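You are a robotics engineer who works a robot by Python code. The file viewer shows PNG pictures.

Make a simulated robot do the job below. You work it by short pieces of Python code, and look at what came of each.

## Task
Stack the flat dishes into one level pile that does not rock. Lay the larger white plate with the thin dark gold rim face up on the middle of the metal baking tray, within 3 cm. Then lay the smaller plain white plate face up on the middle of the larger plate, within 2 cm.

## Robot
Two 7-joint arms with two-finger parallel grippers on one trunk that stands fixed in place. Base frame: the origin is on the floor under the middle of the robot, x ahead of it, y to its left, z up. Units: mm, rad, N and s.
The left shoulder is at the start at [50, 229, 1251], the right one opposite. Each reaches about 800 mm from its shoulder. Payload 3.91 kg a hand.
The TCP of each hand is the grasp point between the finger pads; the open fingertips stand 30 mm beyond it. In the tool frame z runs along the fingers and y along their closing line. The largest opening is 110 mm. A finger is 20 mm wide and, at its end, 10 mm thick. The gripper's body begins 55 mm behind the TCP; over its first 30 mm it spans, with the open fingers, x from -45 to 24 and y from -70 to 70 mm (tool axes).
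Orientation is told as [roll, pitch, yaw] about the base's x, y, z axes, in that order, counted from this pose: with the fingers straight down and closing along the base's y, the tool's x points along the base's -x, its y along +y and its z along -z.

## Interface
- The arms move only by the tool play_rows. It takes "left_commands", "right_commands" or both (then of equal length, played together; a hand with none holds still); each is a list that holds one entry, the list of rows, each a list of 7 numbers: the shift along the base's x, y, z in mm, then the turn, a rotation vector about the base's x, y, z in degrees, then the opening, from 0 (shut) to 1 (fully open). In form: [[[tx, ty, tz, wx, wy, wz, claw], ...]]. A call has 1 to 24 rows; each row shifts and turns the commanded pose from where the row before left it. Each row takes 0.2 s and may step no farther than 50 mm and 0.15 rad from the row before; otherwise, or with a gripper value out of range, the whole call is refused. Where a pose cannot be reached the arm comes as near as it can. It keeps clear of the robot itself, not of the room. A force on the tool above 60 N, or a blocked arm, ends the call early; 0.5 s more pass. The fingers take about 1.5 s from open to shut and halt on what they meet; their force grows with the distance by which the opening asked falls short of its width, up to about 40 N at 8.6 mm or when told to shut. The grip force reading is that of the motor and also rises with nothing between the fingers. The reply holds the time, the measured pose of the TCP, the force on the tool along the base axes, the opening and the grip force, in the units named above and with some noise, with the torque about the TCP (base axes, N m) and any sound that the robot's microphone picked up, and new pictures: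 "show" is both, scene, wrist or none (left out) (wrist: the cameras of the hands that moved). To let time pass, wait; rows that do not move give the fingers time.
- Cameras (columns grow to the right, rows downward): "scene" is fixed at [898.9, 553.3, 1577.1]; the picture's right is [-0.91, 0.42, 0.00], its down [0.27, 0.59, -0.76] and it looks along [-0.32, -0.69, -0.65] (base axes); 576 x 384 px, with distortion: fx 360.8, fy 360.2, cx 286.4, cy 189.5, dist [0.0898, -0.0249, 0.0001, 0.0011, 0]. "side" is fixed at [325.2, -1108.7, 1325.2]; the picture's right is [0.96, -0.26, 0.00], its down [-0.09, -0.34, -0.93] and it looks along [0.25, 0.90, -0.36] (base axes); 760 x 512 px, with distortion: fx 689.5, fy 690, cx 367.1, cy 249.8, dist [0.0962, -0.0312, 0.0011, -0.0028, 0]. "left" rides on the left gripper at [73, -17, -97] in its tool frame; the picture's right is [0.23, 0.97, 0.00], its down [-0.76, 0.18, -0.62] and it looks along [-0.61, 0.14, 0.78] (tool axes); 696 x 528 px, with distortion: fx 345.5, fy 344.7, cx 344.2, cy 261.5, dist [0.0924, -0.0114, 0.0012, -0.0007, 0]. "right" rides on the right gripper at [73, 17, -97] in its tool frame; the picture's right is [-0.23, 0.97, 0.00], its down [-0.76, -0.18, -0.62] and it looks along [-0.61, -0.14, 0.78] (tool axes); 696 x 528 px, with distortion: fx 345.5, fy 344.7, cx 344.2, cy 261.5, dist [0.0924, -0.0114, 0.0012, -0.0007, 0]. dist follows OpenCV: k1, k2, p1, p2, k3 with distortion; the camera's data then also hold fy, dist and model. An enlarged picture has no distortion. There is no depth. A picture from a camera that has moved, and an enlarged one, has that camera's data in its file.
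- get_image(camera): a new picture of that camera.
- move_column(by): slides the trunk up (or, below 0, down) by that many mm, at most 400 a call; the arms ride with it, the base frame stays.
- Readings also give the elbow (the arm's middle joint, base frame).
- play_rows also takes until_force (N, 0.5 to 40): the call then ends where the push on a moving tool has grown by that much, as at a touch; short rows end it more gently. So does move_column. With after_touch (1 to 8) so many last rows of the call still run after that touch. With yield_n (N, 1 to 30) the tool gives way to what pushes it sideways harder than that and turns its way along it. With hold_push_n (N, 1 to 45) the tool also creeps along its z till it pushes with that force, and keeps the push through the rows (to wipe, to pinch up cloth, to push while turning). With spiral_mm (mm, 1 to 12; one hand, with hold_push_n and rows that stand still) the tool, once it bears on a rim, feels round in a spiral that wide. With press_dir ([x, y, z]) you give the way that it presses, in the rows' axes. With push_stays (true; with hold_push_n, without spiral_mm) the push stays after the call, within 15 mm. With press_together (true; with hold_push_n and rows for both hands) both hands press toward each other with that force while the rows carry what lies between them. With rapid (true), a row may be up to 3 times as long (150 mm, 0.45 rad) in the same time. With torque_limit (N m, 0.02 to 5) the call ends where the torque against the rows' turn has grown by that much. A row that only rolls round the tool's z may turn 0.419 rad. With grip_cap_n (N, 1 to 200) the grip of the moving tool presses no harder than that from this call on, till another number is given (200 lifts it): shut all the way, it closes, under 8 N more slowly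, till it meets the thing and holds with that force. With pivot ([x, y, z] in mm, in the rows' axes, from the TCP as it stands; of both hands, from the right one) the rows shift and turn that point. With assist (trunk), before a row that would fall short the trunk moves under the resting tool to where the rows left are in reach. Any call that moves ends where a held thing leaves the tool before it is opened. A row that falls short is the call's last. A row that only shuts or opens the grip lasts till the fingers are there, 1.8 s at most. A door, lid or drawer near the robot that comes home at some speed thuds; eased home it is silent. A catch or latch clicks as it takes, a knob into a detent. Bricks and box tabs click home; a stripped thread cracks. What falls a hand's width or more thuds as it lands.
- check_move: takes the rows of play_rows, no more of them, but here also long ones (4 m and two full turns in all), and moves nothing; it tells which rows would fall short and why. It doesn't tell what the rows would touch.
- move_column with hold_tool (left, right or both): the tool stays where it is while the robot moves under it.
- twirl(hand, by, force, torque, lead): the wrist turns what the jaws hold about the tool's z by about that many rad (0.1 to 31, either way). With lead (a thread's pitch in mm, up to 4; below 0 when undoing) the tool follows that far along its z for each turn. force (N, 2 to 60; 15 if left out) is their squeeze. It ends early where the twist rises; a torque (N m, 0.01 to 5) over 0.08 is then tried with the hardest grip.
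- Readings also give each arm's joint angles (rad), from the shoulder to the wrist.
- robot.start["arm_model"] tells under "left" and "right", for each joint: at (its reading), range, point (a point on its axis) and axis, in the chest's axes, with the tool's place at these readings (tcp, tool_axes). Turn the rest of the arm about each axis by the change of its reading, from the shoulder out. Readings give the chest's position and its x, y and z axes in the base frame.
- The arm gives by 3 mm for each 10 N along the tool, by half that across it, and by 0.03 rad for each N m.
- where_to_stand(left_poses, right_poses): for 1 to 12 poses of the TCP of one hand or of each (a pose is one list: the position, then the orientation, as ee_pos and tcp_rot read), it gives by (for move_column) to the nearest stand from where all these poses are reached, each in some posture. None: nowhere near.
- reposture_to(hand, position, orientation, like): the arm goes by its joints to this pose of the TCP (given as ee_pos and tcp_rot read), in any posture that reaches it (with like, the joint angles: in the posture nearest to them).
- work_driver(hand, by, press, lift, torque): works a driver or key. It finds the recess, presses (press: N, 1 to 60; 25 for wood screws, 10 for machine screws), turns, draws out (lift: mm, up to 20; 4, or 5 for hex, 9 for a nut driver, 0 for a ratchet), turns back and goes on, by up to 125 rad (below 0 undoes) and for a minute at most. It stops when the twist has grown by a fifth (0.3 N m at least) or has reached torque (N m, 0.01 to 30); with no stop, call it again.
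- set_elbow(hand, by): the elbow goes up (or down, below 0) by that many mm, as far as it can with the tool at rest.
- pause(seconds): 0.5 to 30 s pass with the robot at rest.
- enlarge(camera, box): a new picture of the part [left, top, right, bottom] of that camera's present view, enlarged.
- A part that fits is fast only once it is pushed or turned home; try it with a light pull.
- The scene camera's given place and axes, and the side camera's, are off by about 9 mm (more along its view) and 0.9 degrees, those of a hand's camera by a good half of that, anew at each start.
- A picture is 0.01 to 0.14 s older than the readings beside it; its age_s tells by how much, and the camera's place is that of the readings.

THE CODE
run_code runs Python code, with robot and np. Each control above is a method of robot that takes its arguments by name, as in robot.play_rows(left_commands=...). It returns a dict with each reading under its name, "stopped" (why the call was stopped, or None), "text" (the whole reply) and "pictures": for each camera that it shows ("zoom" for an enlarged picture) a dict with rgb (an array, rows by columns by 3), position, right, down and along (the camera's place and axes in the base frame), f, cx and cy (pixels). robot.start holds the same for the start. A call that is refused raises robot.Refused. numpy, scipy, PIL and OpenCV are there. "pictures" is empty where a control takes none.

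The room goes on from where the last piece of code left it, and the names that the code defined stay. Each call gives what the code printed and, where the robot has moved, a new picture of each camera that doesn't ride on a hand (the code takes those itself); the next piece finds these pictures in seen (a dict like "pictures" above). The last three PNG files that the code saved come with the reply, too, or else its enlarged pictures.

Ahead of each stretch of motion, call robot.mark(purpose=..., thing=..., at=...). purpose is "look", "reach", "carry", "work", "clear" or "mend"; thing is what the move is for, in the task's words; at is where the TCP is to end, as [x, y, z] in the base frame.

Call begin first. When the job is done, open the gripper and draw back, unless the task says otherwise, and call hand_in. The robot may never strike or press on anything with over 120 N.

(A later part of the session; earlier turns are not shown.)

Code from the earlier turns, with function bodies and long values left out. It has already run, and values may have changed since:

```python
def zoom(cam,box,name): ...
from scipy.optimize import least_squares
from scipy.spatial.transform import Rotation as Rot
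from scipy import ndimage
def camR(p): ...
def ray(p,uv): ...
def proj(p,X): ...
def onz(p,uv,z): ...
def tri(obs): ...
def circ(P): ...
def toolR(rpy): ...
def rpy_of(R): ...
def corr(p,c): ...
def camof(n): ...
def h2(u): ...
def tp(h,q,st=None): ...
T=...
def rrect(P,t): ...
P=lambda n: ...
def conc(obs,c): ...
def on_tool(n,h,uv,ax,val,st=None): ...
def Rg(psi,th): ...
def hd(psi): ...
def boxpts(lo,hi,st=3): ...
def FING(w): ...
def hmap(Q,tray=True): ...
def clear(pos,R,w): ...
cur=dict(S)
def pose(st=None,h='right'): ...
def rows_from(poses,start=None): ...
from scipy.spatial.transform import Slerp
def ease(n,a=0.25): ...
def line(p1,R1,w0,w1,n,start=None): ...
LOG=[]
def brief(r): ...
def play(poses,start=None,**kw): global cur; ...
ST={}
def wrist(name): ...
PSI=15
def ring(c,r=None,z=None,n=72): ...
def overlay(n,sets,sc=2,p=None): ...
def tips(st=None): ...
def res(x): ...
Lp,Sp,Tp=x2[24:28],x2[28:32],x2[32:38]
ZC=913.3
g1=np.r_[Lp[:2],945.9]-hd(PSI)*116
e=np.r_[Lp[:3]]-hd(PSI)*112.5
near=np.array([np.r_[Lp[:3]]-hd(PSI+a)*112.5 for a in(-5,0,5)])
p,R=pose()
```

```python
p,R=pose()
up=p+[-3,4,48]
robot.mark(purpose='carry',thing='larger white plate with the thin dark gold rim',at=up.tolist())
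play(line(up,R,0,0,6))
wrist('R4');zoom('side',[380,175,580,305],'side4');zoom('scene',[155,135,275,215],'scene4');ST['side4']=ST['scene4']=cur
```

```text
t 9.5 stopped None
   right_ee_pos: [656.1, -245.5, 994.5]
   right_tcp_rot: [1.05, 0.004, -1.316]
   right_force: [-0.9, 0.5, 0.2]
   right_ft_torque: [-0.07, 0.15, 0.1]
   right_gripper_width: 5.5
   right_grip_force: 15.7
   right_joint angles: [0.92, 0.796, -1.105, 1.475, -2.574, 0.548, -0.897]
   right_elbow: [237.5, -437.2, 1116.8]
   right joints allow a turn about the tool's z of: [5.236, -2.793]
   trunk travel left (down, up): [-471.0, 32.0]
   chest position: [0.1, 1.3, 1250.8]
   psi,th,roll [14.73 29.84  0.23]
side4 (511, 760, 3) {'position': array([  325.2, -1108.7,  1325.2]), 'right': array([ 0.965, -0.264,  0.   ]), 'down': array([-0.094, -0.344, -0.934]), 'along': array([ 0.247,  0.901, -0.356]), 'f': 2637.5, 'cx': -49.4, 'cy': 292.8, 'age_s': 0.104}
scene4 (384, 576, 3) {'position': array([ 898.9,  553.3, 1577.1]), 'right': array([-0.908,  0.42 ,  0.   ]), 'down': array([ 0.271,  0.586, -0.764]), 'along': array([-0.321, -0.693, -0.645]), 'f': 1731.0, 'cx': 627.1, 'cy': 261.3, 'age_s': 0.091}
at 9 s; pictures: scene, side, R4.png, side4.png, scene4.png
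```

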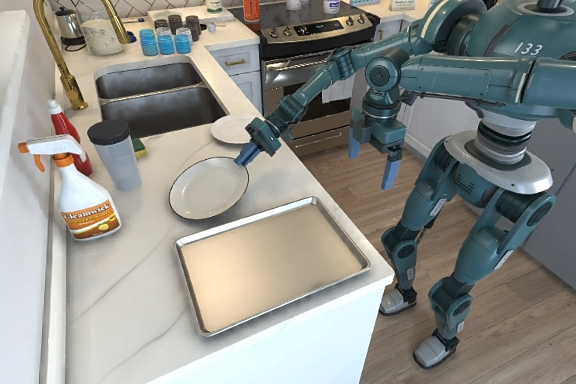

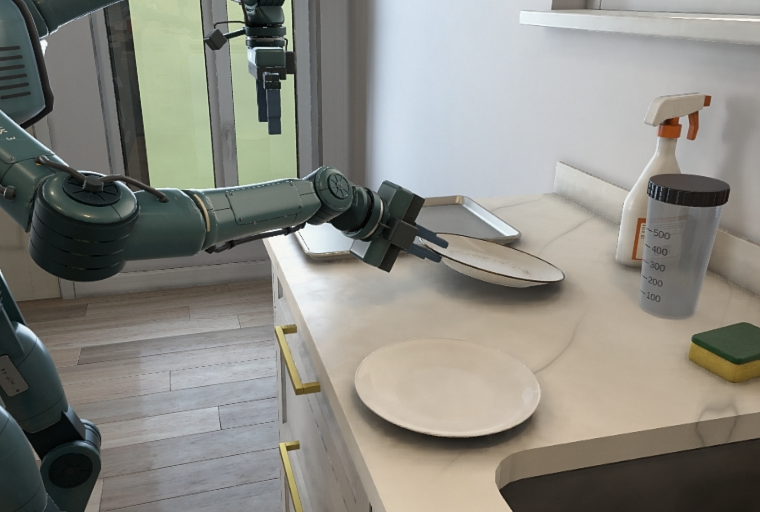

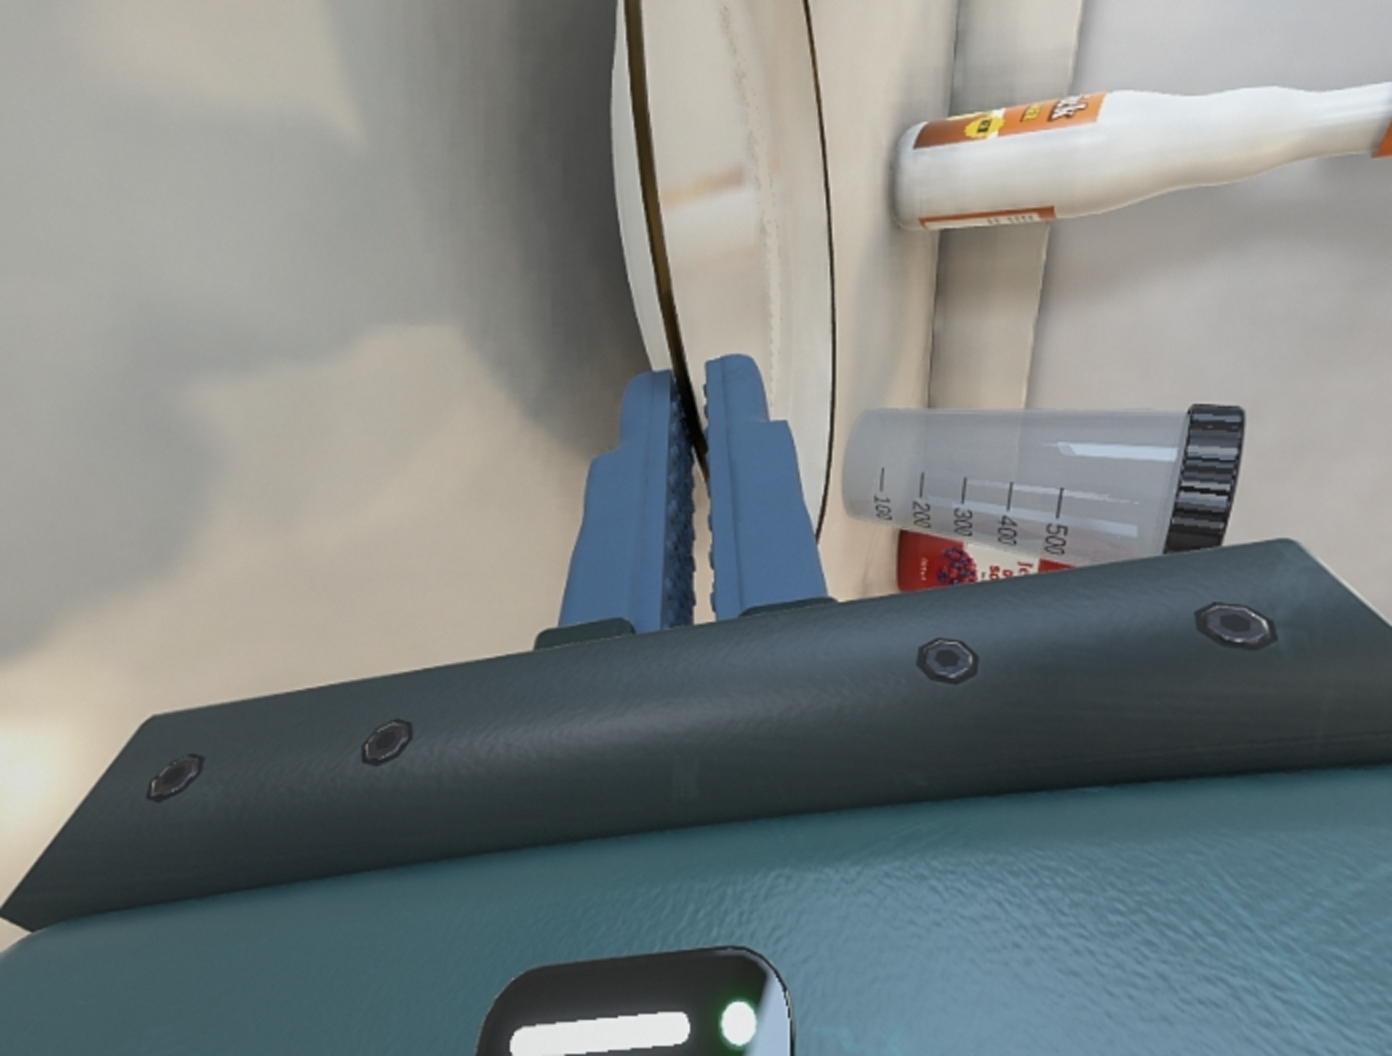

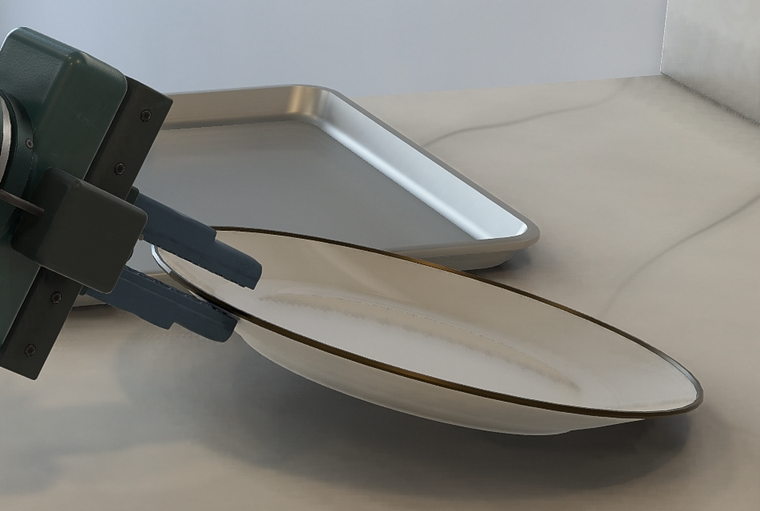

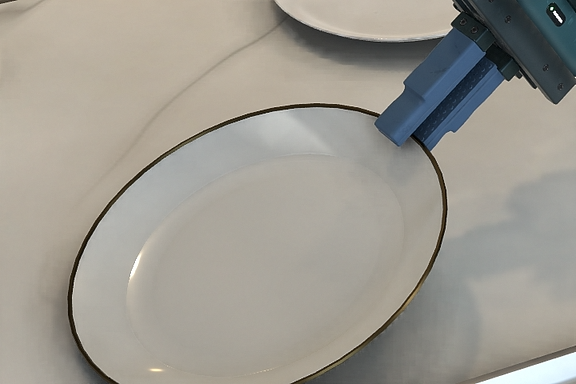

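```python
print(LOG[-1]['text'])
r=robot.pause(seconds=0.5);cur=r;brief(r)
def plate_fit(obs,c0,rad,fixr=True):
    def f(y):
        nrm=np.array([y[3],y[4],1.]);nrm/=np.linalg.norm(nrm)
        a=np.cross(nrm,[0,1,0]);a/=np.linalg.norm(a);b=np.cross(nrm,a)
        t=np.linspace(0,2*np.pi,1441)
        X=y[:3]+rad*(np.outer(np.cos(t),a)+np.outer(np.sin(t),b));out=[]
        for n,u in obs:
            p=P(n);D=X-p['position'];V=ray(p,u)
            for v in V:
                Q=D-np.outer(D@v,v);d=np.linalg.norm(Q,axis=1);i=min(d.argmin(),len(d)-2)
                tt=Q[i+1]-Q[i];tt/=np.linalg.norm(tt);out.append(np.cross(Q[i],tt)@v)
        return np.array(out)
    s=least_squares(f,c0,diff_step=None,x_scale=[1,1,1,.01,.01]);y=s.x
    nrm=np.array([y[3],y[4],1.]);nrm/=np.linalg.norm(nrm)
    print('centre',y[:3],'tilt',np.degrees(np.arccos(nrm[2])).round(1),'toward',np.degrees(np.arctan2(nrm[1],nrm[0])).round(0),'rms',s.fun.std().round(2))
    return y[:3],nrm
obs=[('side4',[(152,250),(165,273),(260,325),(340,358),(440,387),(540,408),(640,417),(690,410),(704,395),(670,358),(600,320),(500,282),(400,254),(300,234),(230,226)]),
('scene4',[(68,300),(80,250),(120,191),(180,143),(250,113),(320,103),(370,111),(440,168),(448,210),(432,268),(390,323),(330,368),(90,367)])]
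c,nrm=plate_fit(obs,[765,-220,960,.25,.07],112.7)
p,R=pose();d=-R[:,2]+nrm*(R[:,2]@nrm);d/=np.linalg.norm(d)
print('edge in tool',(c+112.7*d-p)@R,'far foot',c-70*d-24.7*nrm)
```

```text
t: 9.5
left_ee_pos: [483.5, 73.0, 1140.2]
left_tcp_rot: [0.0, 0.001, 0.002]
left_force: [0.7, 0.2, -1.1]
left_ft_torque: [0.05, -0.02, 0.01]
left_gripper_width: 109.8
left_grip_force: 0.1
left_joint angles: [1.976, 0.38, -1.883, 1.532, -1.189, 1.44, -2.073]
left_elbow: [327.1, 327.7, 1360.5]
right_ee_pos: [656.1, -245.5, 994.5]
right_tcp_rot: [1.05, 0.004, -1.316]
right_force: [-0.9, 0.5, 0.2]
right_ft_torque: [-0.07, 0.15, 0.1]
right_gripper_width: 5.5
right_grip_force: 15.7
right_joint angles: [0.92, 0.796, -1.105, 1.475, -2.574, 0.548, -0.897]
right_elbow: [237.5, -437.2, 1116.8]
right joints allow a turn about the tool's z of: [5.236, -2.793]
trunk travel left (down, up): [-471.0, 32.0]
chest position: [0.1, 1.3, 1250.8]
chest axes: [[1.0, 0.0, -0.0001], [0.0, 1.0, 0.0001], [0.0001, -0.0001, 1.0]]
t 10.0 stopped None
   right_ee_pos: [656.1, -245.5, 993.3]
   right_tcp_rot: [1.038, 0.003, -1.312]
   right_force: [-0.2, 0.3, -0.5]
   right_mean force: [0.0, 0.07, -0.37]
   right_ft_torque: [-0.1, 0.45, 0.0]
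   right_gripper_width: 4.8
   right_grip_force: 39.8
   right_joint angles: [0.929, 0.796, -1.114, 1.471, -2.557, 0.557, -0.906]
   right_elbow: [240.2, -438.6, 1118.8]
   trunk travel left (down, up): [-471.0, 32.0]
   chest position: [0.4, 1.3, 1250.8]
   psi,th,roll [14.93 30.53  0.17]
centre [ 774.135 -214.752  954.198] tilt 14.1 toward 9.0 rms 0.45
edge in tool [ 0.085 -3.793 16.888] far foot [ 833.971 -198.701  913.307]
at 10 s; pictures: scene, side
```

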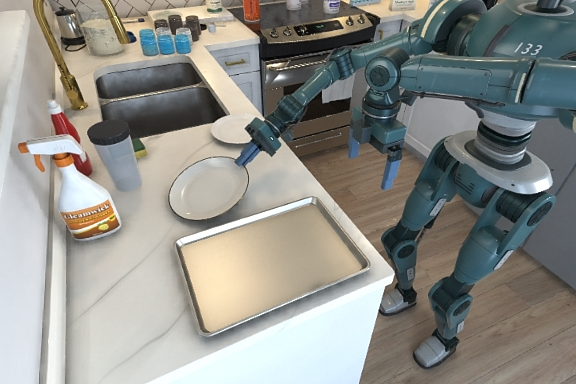

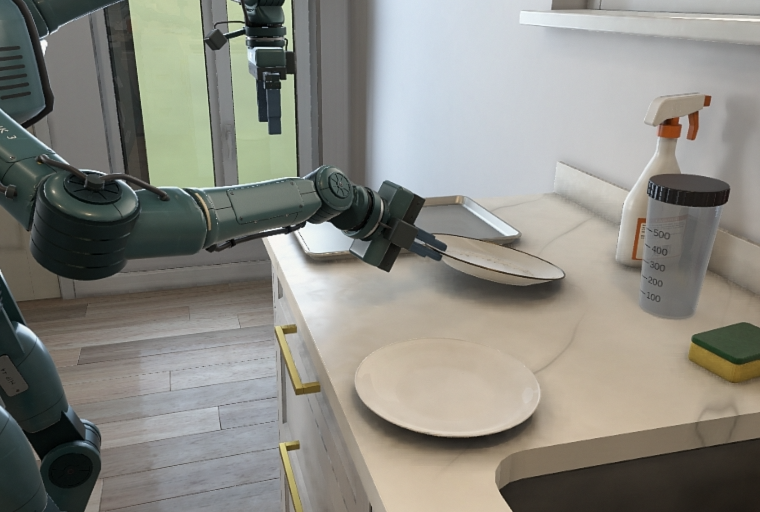

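```python
p,R=pose()
ff=c-70*d-24.7*nrm
tgt=np.r_[ff[:2],949.5]-hd(PSI)*197.3
robot.mark(purpose='mend',thing='larger white plate with the thin dark gold rim',at=tgt.tolist())
path=line(tgt,R,0,0,8)+[(tgt,R,16)]
play(path)
wrist('R5');zoom('side',[380,210,580,330],'side5');zoom('scene',[155,148,275,228],'scene5')
```

```text
t 13.0 stopped None
   right_ee_pos: [642.7, -249.3, 950.2]
   right_tcp_rot: [1.046, 0.0, -1.313]
   right_force: [0.1, 0.1, 0.2]
   right_ft_torque: [0.02, -0.01, 0.01]
   right_gripper_width: 15.3
   right_grip_force: 0.1
   right_joint angles: [0.829, 0.787, -1.105, 1.44, -2.686, 0.469, -0.833]
   right_elbow: [230.7, -435.7, 1102.4]
   right joints allow a turn about the tool's z of: [5.411, -2.618]
   trunk travel left (down, up): [-471.0, 32.0]
   chest position: [0.5, -0.3, 1252.4]
   psi,th,roll [14.77 30.07 -0.  ]
side5 (511, 760, 3) {'position': array([  325.2, -1108.7,  1325.2]), 'right': array([ 0.965, -0.264,  0.   ]), 'down': array([-0.094, -0.344, -0.934]), 'along': array([ 0.247,  0.901, -0.356]), 'f': 2637.5, 'cx': -49.4, 'cy': 178.5, 'age_s': 0.07}
scene5 (384, 576, 3) {'position': array([ 898.9,  553.3, 1577.1]), 'right': array([-0.908,  0.42 ,  0.   ]), 'down': array([ 0.271,  0.586, -0.764]), 'along': array([-0.321, -0.693, -0.645]), 'f': 1731.0, 'cx': 627.3, 'cy': 199.0, 'age_s': 0.057}
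at 13 s; pictures: scene, side, R5.png, side5.png, scene5.png
```

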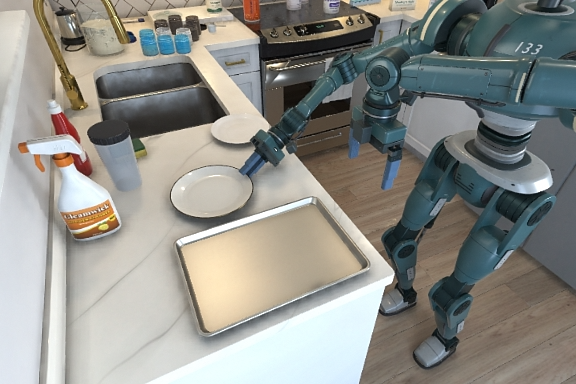

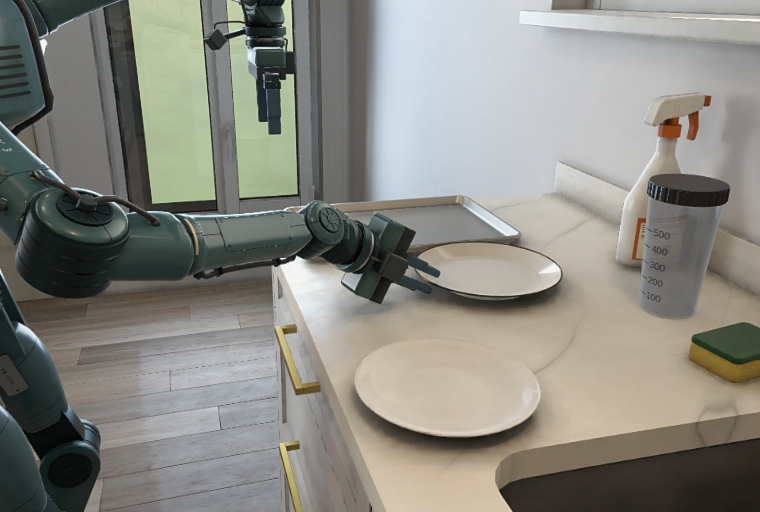

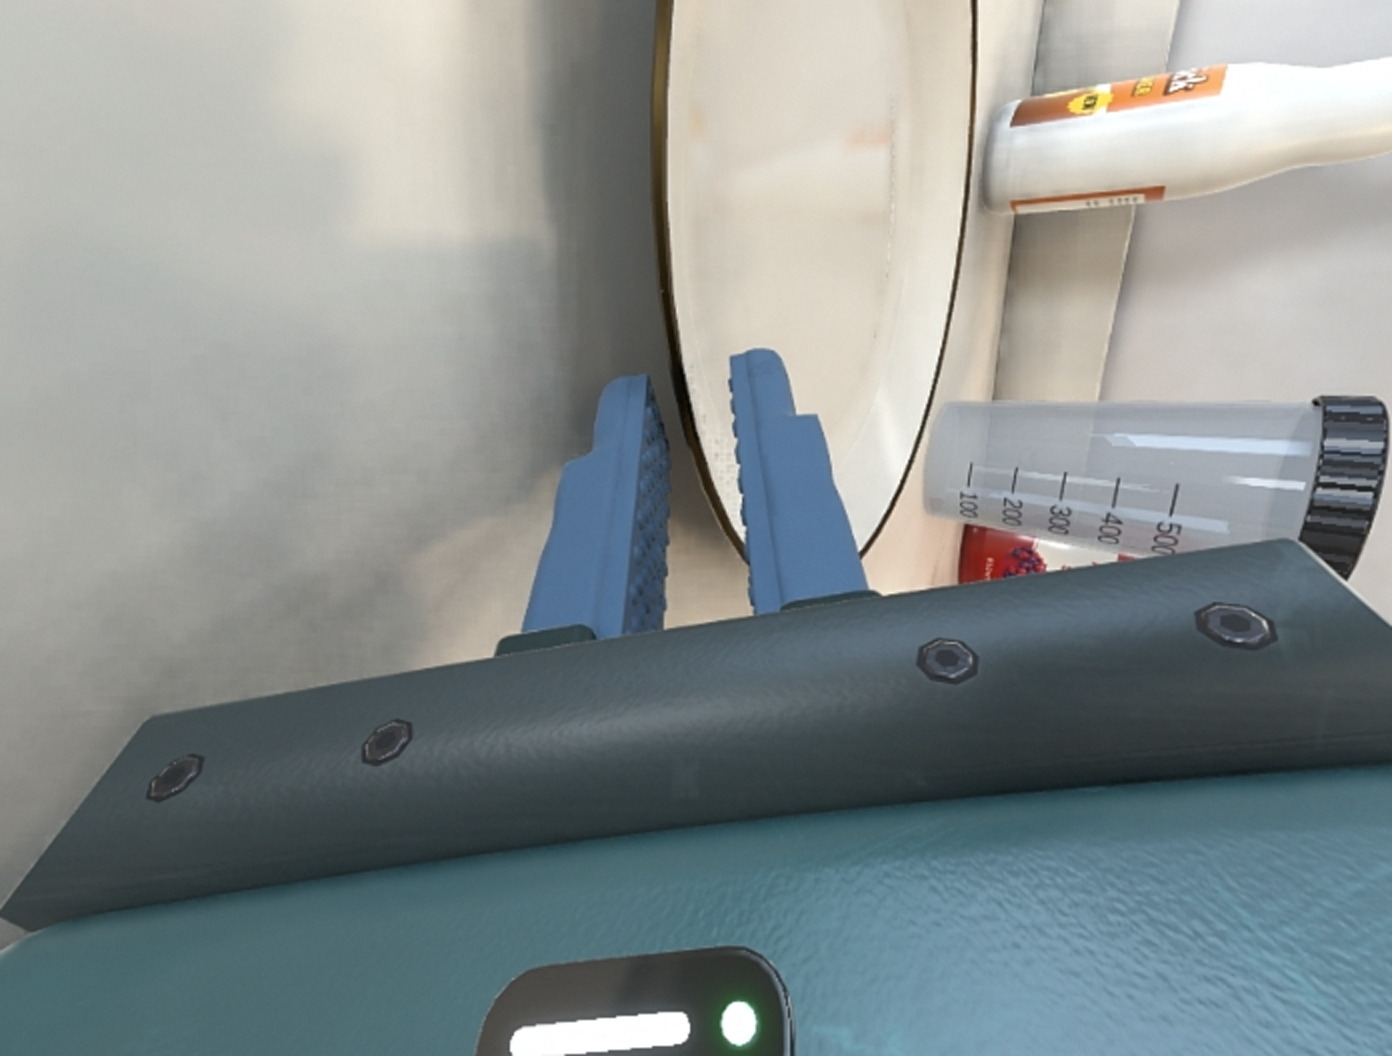

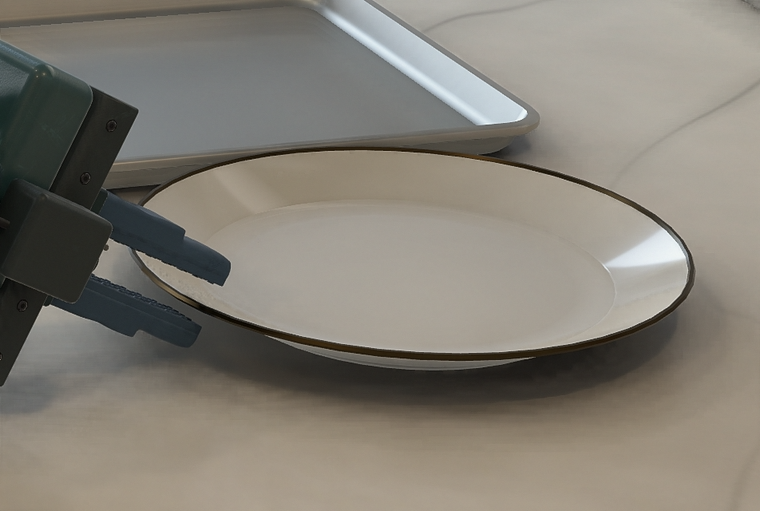

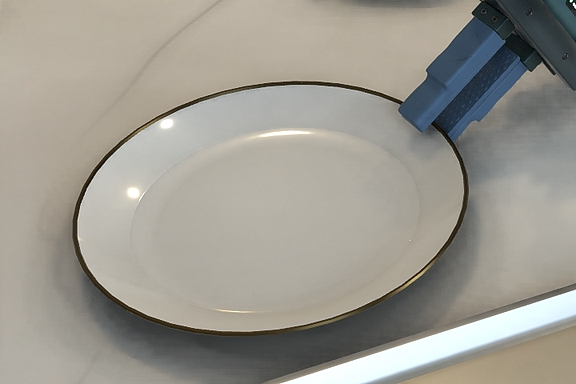

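```python
def dark_rim(n,c,nrm,rad=112,half=10,skip=None):
    # centre of the dark rim line, searched along the normal of the predicted outline
    p=P(n);g=ndimage.gaussian_filter(p['rgb'][:,:,2].astype(float),0.8)
    a=np.cross(nrm,[0,1,0]);a/=np.linalg.norm(a);b=np.cross(nrm,a)
    t=np.linspace(0,2*np.pi,60,endpoint=False)
    f=lambda t:proj(p,c+rad*(np.outer(np.cos(t),a)+np.outer(np.sin(t),b)))
    u=f(t);tg=f(t+.01)-u;tg/=np.linalg.norm(tg,axis=1,keepdims=True);nn=np.c_[tg[:,1],-tg[:,0]];out=[]
    s=np.arange(-half,half+.01,.25)
    for q,m in zip(u,nn):
        pts=q+np.outer(s,m)
        if pts.min()<1 or (pts[:,0]>g.shape[1]-2).any() or (pts[:,1]>g.shape[0]-2).any(): continue
        v=ndimage.map_coordinates(g,pts[:,::-1].T,order=1);i=v.argmin()
        col=p['rgb'][int(round(pts[i,1])),int(round(pts[i,0]))].astype(int)
        if 4<i<len(s)-5 and min(v[:i].max(),v[i:].max())-v[i]>14 and col[0]>col[2]: out.append(pts[i])
    return np.array(out)
up3=np.array([0,0,1.])
c0,_=plate_fit([(n,dark_rim(n,Lp[:3],up3)) for n in('sideL','sceneL')],[*Lp[:3],0.001,0.001],112)
cg=np.array([765,-217.5,938.])
c5,n5=plate_fit([(n,dark_rim(n,cg,up3)) for n in('side5','scene5')],[*cg,0.001,0.001],112)
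print(c5-c0)
L2=Lp.copy();L2[:2]+=(c5-c0)[:2]
p,R=pose();print('edge in tool',(L2[:3]-hd(PSI)*112.5-p)@R)
```

```text
centre [ 770.087 -219.581  937.814] tilt 0.3 toward -50.0 rms 0.48
centre [ 766.515 -217.     937.917] tilt 0.4 toward -43.0 rms 0.46
[-3.573  2.581  0.103]
edge in tool [-0.493 -2.874 19.361]
at 13 s; pictures: none, as the robot has not moved
```

```python
p,R=pose()
tgt=p+R@np.array([0,2.0,14.6])
robot.mark(purpose='mend',thing='larger white plate with the thin dark gold rim',at=tgt.tolist())
play(line(tgt,R,16,16,4)+[(tgt,R,0)])
def short(r): print(r['t'],r['stopped'],r['right_ee_pos'],'w',r['right_gripper_width'],'grip',r['right_grip_force'],'F',r.get('right_mean force',r['right_force']),'T',r['right_ft_torque'])
r=robot.play_rows(right_commands=[[[0,0,0,0,0,0,0]]],show='none');short(r)
for i in range(2):
    r=robot.pause(seconds=0.5);short(r)
cur=r;wrist('R6')
```

```text
t 15.1 stopped None
   right_ee_pos: [655.6, -245.6, 943.8]
   right_tcp_rot: [1.041, 0.006, -1.313]
   right_force: [-0.2, -0.4, 0.2]
   right_ft_torque: [0.14, 0.17, -0.07]
   right_gripper_width: 2.4
   right_grip_force: 40.0
   right_joint angles: [0.853, 0.745, -1.124, 1.368, -2.658, 0.449, -0.859]
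   right_elbow: [237.0, -425.8, 1101.4]
   right joints allow a turn about the tool's z of: [5.411, -2.618]
   trunk travel left (down, up): [-471.0, 32.0]
   chest position: [0.7, -0.4, 1252.4]
   psi,th,roll [14.97 30.35  0.34]
15.4 None [655.6, -245.6, 943.9] w 2.4 grip 40.4 F [0.14, -0.41, 0.35] T [0.09, 0.14, -0.04]
15.9 None [655.7, -245.6, 944.1] w 2.4 grip 39.9 F [0.28, -0.63, 0.08] T [0.06, 0.21, -0.01]
16.4 None [655.7, -245.6, 944.2] w 2.4 grip 40.1 F [0.26, 0.2, 0.23] T [0.08, 0.17, -0.03]
at 16 s; pictures: scene, side, R6.png
```

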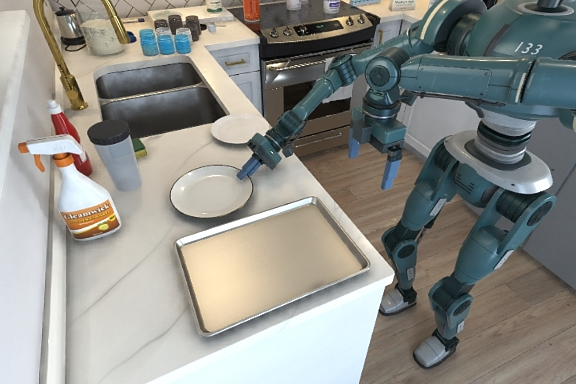

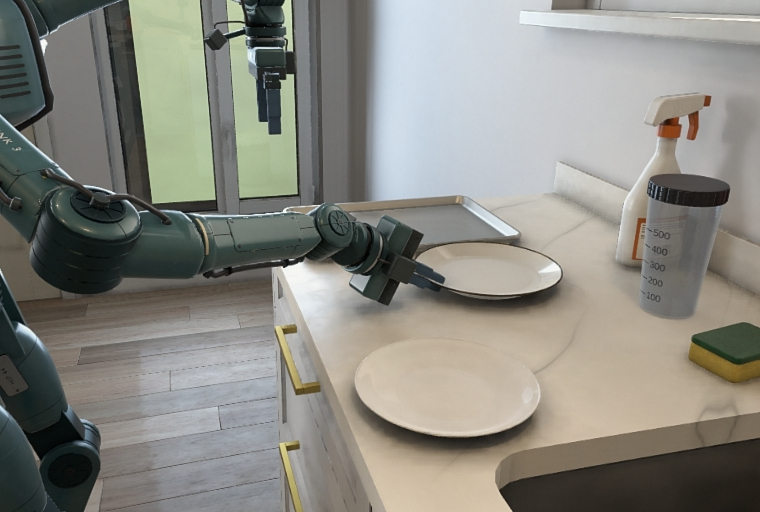

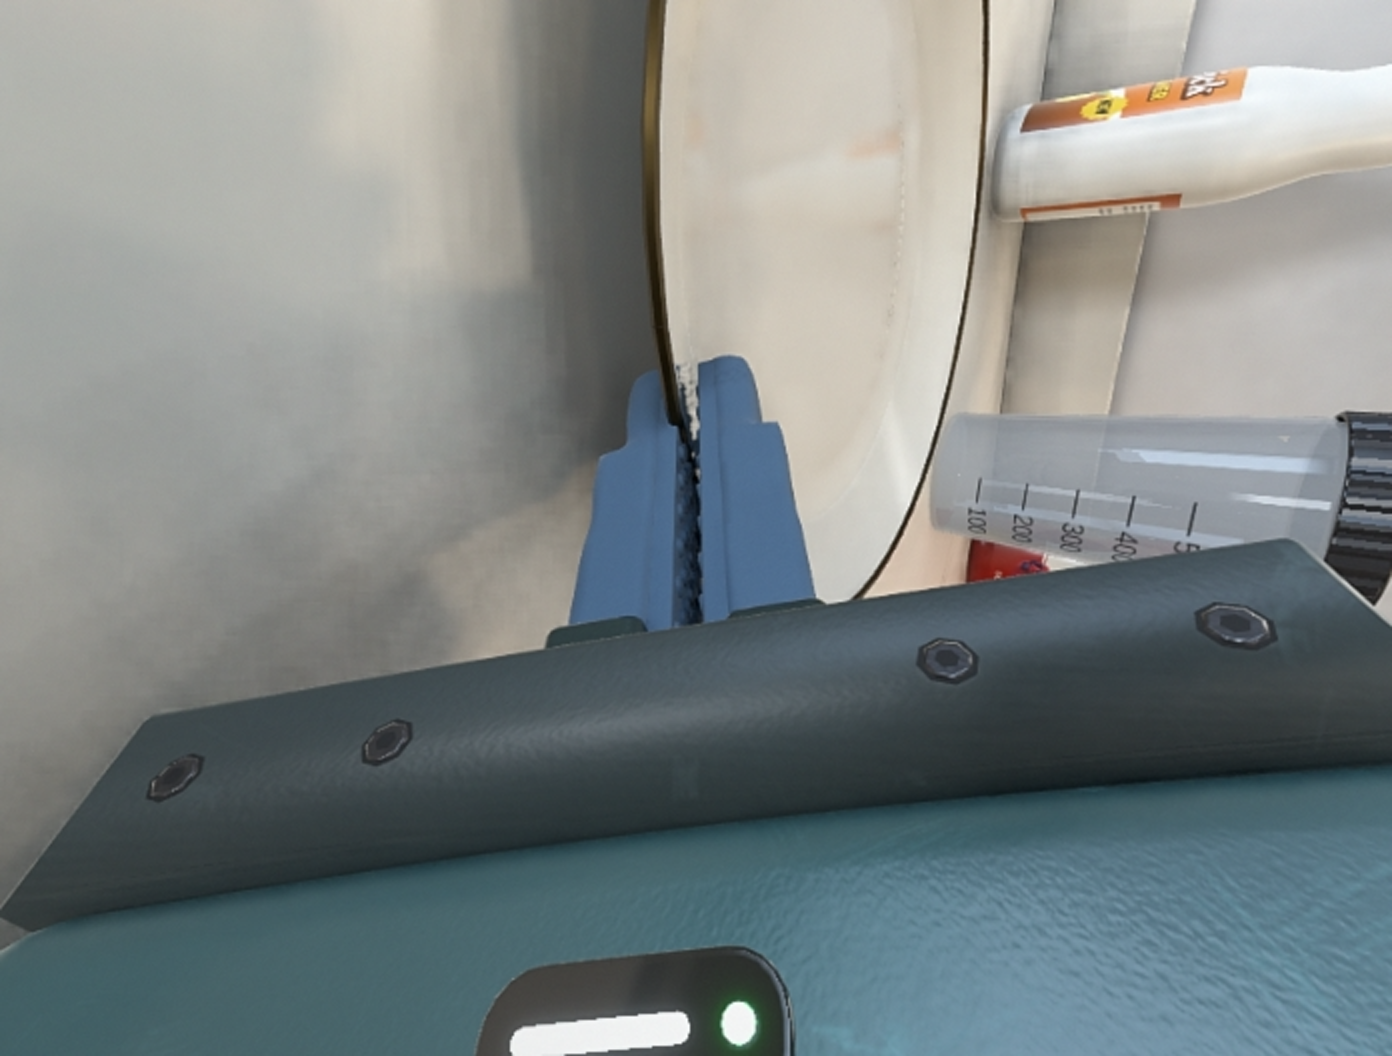

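```python
p,R=pose()
up=p+[0,0,25]
robot.mark(purpose='carry',thing='larger white plate with the thin dark gold rim',at=up.tolist())
play(line(up,R,0,0,5))
wrist('R7');zoom('side',[380,190,580,310],'side7');zoom('scene',[155,142,275,222],'scene7')
```

```text
t 17.9 stopped None
   right_ee_pos: [656.9, -247.6, 968.6]
   right_tcp_rot: [1.04, 0.003, -1.314]
   right_force: [-0.2, 0.1, -3.1]
   right_ft_torque: [-0.12, 0.36, 0.04]
   right_gripper_width: 2.4
   right_grip_force: 40.2
   right_joint angles: [0.894, 0.777, -1.126, 1.422, -2.611, 0.496, -0.878]
   right_elbow: [235.0, -434.3, 1109.2]
   right joints allow a turn about the tool's z of: [5.411, -2.618]
   trunk travel left (down, up): [-471.0, 32.0]
   chest position: [0.9, -0.4, 1252.4]
   psi,th,roll [14.81 30.41  0.17]
side7 (511, 760, 3) {'position': array([  325.2, -1108.7,  1325.2]), 'right': array([ 0.965, -0.264,  0.   ]), 'down': array([-0.094, -0.344, -0.934]), 'along': array([ 0.247,  0.901, -0.356]), 'f': 2637.5, 'cx': -49.4, 'cy': 254.6, 'age_s': 0.102}
scene7 (384, 576, 3) {'position': array([ 898.9,  553.3, 1577.1]), 'right': array([-0.908,  0.42 ,  0.   ]), 'down': array([ 0.271,  0.586, -0.764]), 'along': array([-0.321, -0.693, -0.645]), 'f': 1731.0, 'cx': 627.3, 'cy': 227.8, 'age_s': 0.089}
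at 18 s; pictures: scene, side, R7.png, side7.png, scene7.png
```

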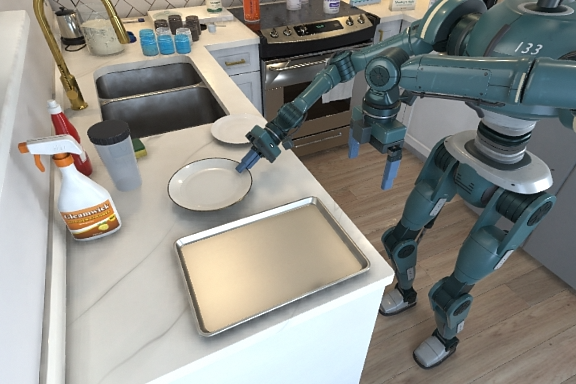

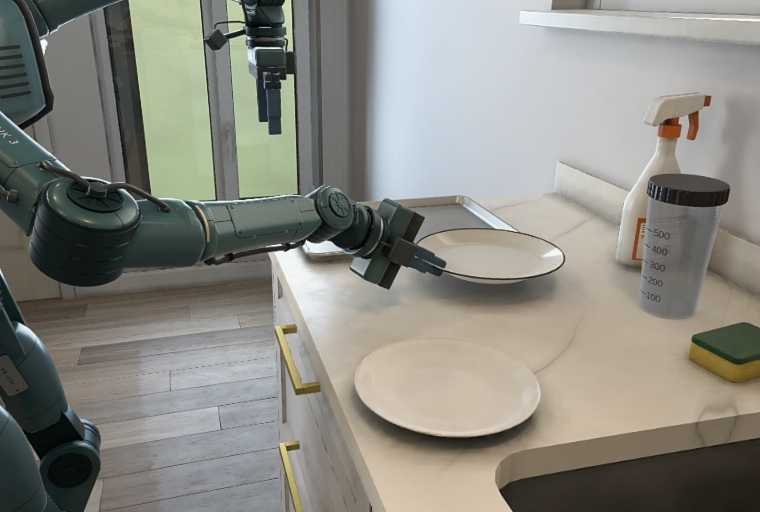

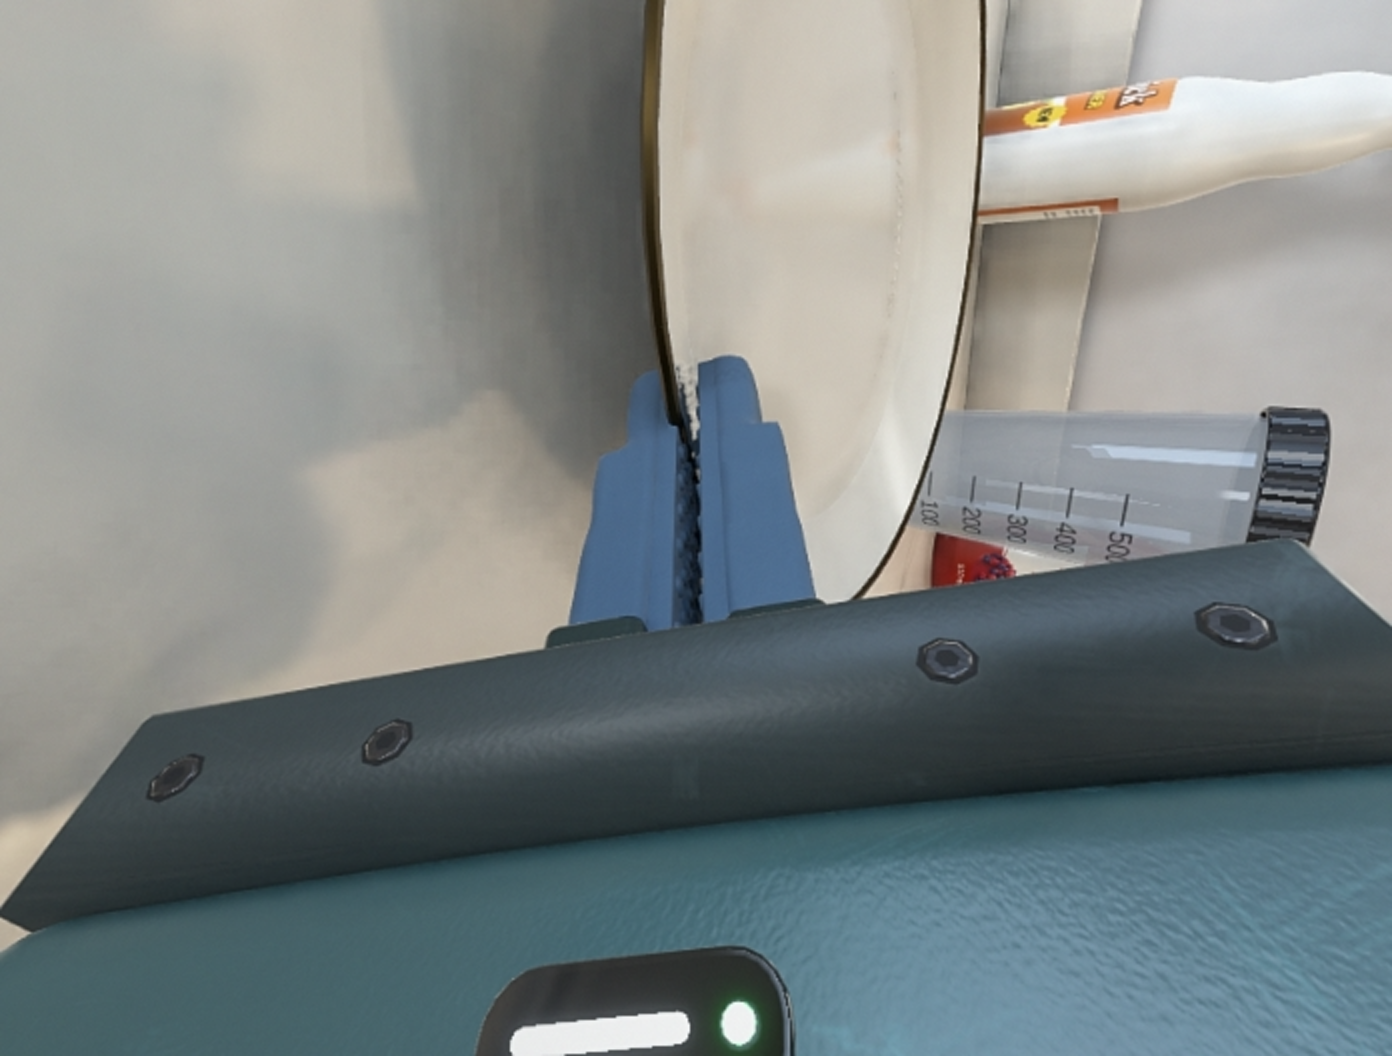

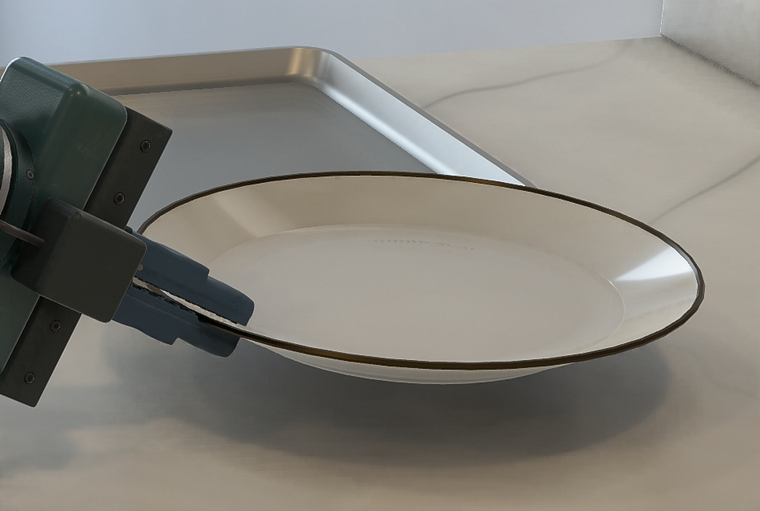

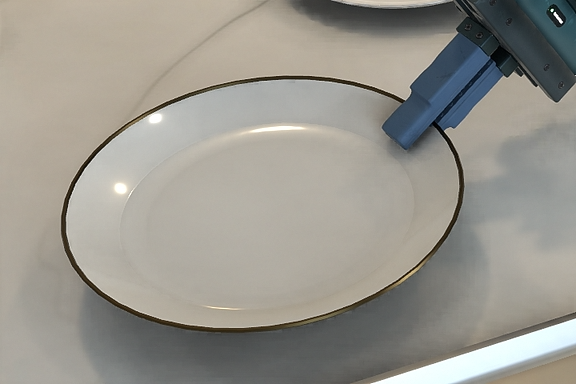

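```python
cg=np.array([768.5,-219,965.])
c7,n7=plate_fit([(n,dark_rim(n,cg,up3)) for n in('side7','scene7')],[*cg,0.001,0.001],112)
p,R=pose();cT=(c7-p)@R;nT=n7@R;print(cT,nT)
for n in('sceneT','sideT'): print(n,onz(P(n),T[n],Tp[5])[:,:2].round(0).tolist())
def bez(ctrl,s):
    Q=[np.array(c,float) for c in ctrl]
    while len(Q)>1: Q=[a*(1-s)+b*s for a,b in zip(Q,Q[1:])]
    return Q[0]
def curve(ctrl,R1,w0,w1,n,off=np.zeros(3),a=0.25,start=None,rs=(0,1)):
    p0,R0=start or pose();sl=Slerp([0,1],Rot.from_matrix([R0,R1]))
    ctrl=[p0+R0@off]+list(ctrl);u=np.linspace(0,1,400);B=np.array([bez(ctrl,s) for s in u])
    L=np.r_[0,np.cumsum(np.linalg.norm(np.diff(B,axis=0),axis=1))];L/=L[-1];out=[]
    for s in ease(n,a):
        k=np.clip((s-rs[0])/(rs[1]-rs[0]),0,1)
        Rk=sl(k).as_matrix();out.append((bez(ctrl,np.interp(s,L,u))-Rk@off,Rk,w0+(w1-w0)*s))
    return out
TC=np.array([710.,54.])
PS2=62
R1=Rot.from_euler('z',PS2-14.8,degrees=True).as_matrix()@R
endc=np.r_[TC,ZC+2+24.7+14]
path=curve([c7+[-8,25,35],endc+[8,-35,40],endc],R1,0,0,16,off=cT)
for q in path: print(q[0].round(0),(q[0]+q[1]@cT).round(0),np.round(clear(q[0],q[1],3),1))
pe=path[-1][0]-[0,0,14];print('at rest',pe,clear(pe,R1,3),clear(pe,R1,14))
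print(robot.check_move(right_commands=[rows_from(path+[(pe,R1,0)])])['text'])
```

```text
centre [ 767.52  -217.502  962.763] tilt 0.5 toward 63.0 rms 0.41
[  0.998  52.995 101.82 ] [ 0.01   0.865 -0.501]
sceneT [[872.0, -85.0], [723.0, -85.0], [557.0, -86.0], [515.0, -25.0], [515.0, 76.0], [515.0, 154.0], [905.0, -42.0], [905.0, 62.0], [905.0, 150.0]]
sideT [[545.0, 194.0], [702.0, 193.0], [870.0, 196.0], [906.0, 140.0], [906.0, 32.0], [906.0, -47.0], [515.0, 142.0], [515.0, 45.0], [515.0, -42.0]]
[ 657. -247.  970.] [ 767. -216.  964.] [35.6 31.8]
[ 656. -243.  975.] [ 765. -210.  969.] [40.6 36.9]
[ 654. -234.  981.] [ 762. -196.  976.] [46.8 43. ]
[ 652. -220.  987.] [ 757. -175.  981.] [52.  48.2]
[ 650. -204.  990.] [ 752. -152.  984.] [55.3 51.6]
[ 649. -187.  992.] [ 748. -128.  986.] [57.2 53.4]
[ 649. -170.  993.] [ 743. -105.  987.] [57.8 54.1]
[ 649. -153.  992.] [738. -81. 986.] [57.5 53.8]
[ 649. -135.  991.] [733. -58. 985.] [56.3 52.5]
[ 650. -118.  989.] [728. -34. 983.] [54.  50.2]
[ 651. -100.  985.] [724. -11. 979.] [50.5 30.7]
[652. -81. 980.] [719.  12. 974.] [45.5 31.8]
[654. -65. 973.] [715.  32. 968.] [38.8 32.1]
[656. -54. 966.] [712.  46. 961.] [31.8 26. ]
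[657. -49. 961.] [710.  53. 956.] [26.7 20.9]
[657. -48. 960.] [710.  54. 954.] [25.2 19.4]
at rest [656.924 -47.615 945.837] [11.150374561638841, 5.403062025394661] [11.150374561638841, 0.6598601200448684]
every row is in reach
at 18 s; pictures: scene, side
```

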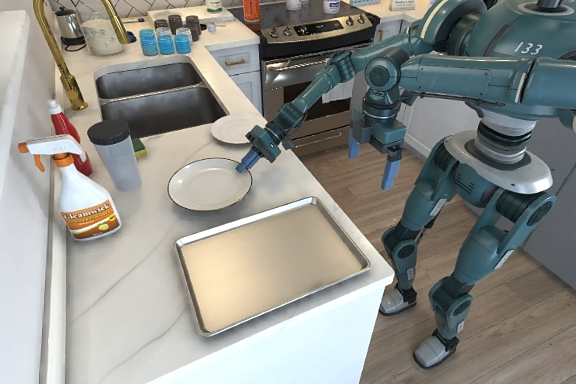

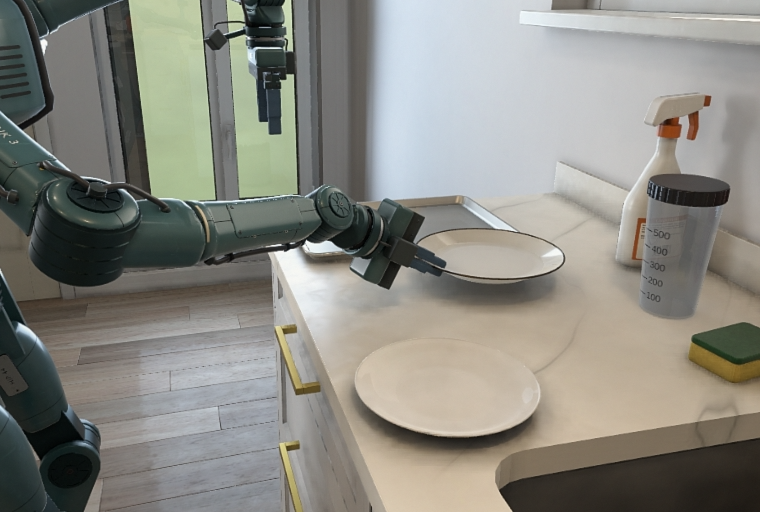

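```python
robot.mark(purpose='carry',thing='larger white plate with the thin dark gold rim',at=pe.tolist())
play(path)
wrist('R8');zoom('side',[280,130,530,300],'side8');zoom('scene',[165,185,385,340],'scene8')
p,R=pose();cg=p+R@cT
c8,n8=plate_fit([(n,dark_rim(n,cg,R@nT,half=5)) for n in('side8','scene8')],[*cg,0.001,0.001],112);print(cg)
```

```text
t 21.6 stopped None
   right_ee_pos: [656.3, -46.1, 960.7]
   right_tcp_rot: [1.049, 0.001, -0.486]
   right_force: [0.2, -0.5, -4.1]
   right_ft_torque: [-0.36, 0.2, -0.01]
   right_gripper_width: 2.4
   right_grip_force: 40.2
   right_joint angles: [1.065, 0.354, -1.213, 0.906, -1.138, 0.649, -2.679]
   right_elbow: [312.3, -316.3, 1114.7]
   right joints allow a turn about the tool's z of: [6.283, -0.349]
   trunk travel left (down, up): [-471.0, 32.0]
   chest position: [1.0, -0.2, 1252.4]
   psi,th,roll [62.19 29.9   0.06]
side8 (511, 760, 3) {'position': array([  325.2, -1108.7,  1325.2]), 'right': array([ 0.965, -0.264,  0.   ]), 'down': array([-0.094, -0.344, -0.934]), 'along': array([ 0.247,  0.901, -0.356]), 'f': 2076.6, 'cx': 266.1, 'cy': 359.8, 'age_s': 0.068}
scene8 (384, 576, 3) {'position': array([ 898.9,  553.3, 1577.1]), 'right': array([-0.908,  0.42 ,  0.   ]), 'down': array([ 0.271,  0.586, -0.764]), 'along': array([-0.321, -0.693, -0.645]), 'f': 905.4, 'cx': 316.1, 'cy': 11.2, 'age_s': 0.055}
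centre [709.902  54.196 954.939] tilt 0.9 toward 163.0 rms 0.5
[708.982  55.774 955.893]
at 22 s; pictures: scene, side, R8.png, side8.png, scene8.png
```

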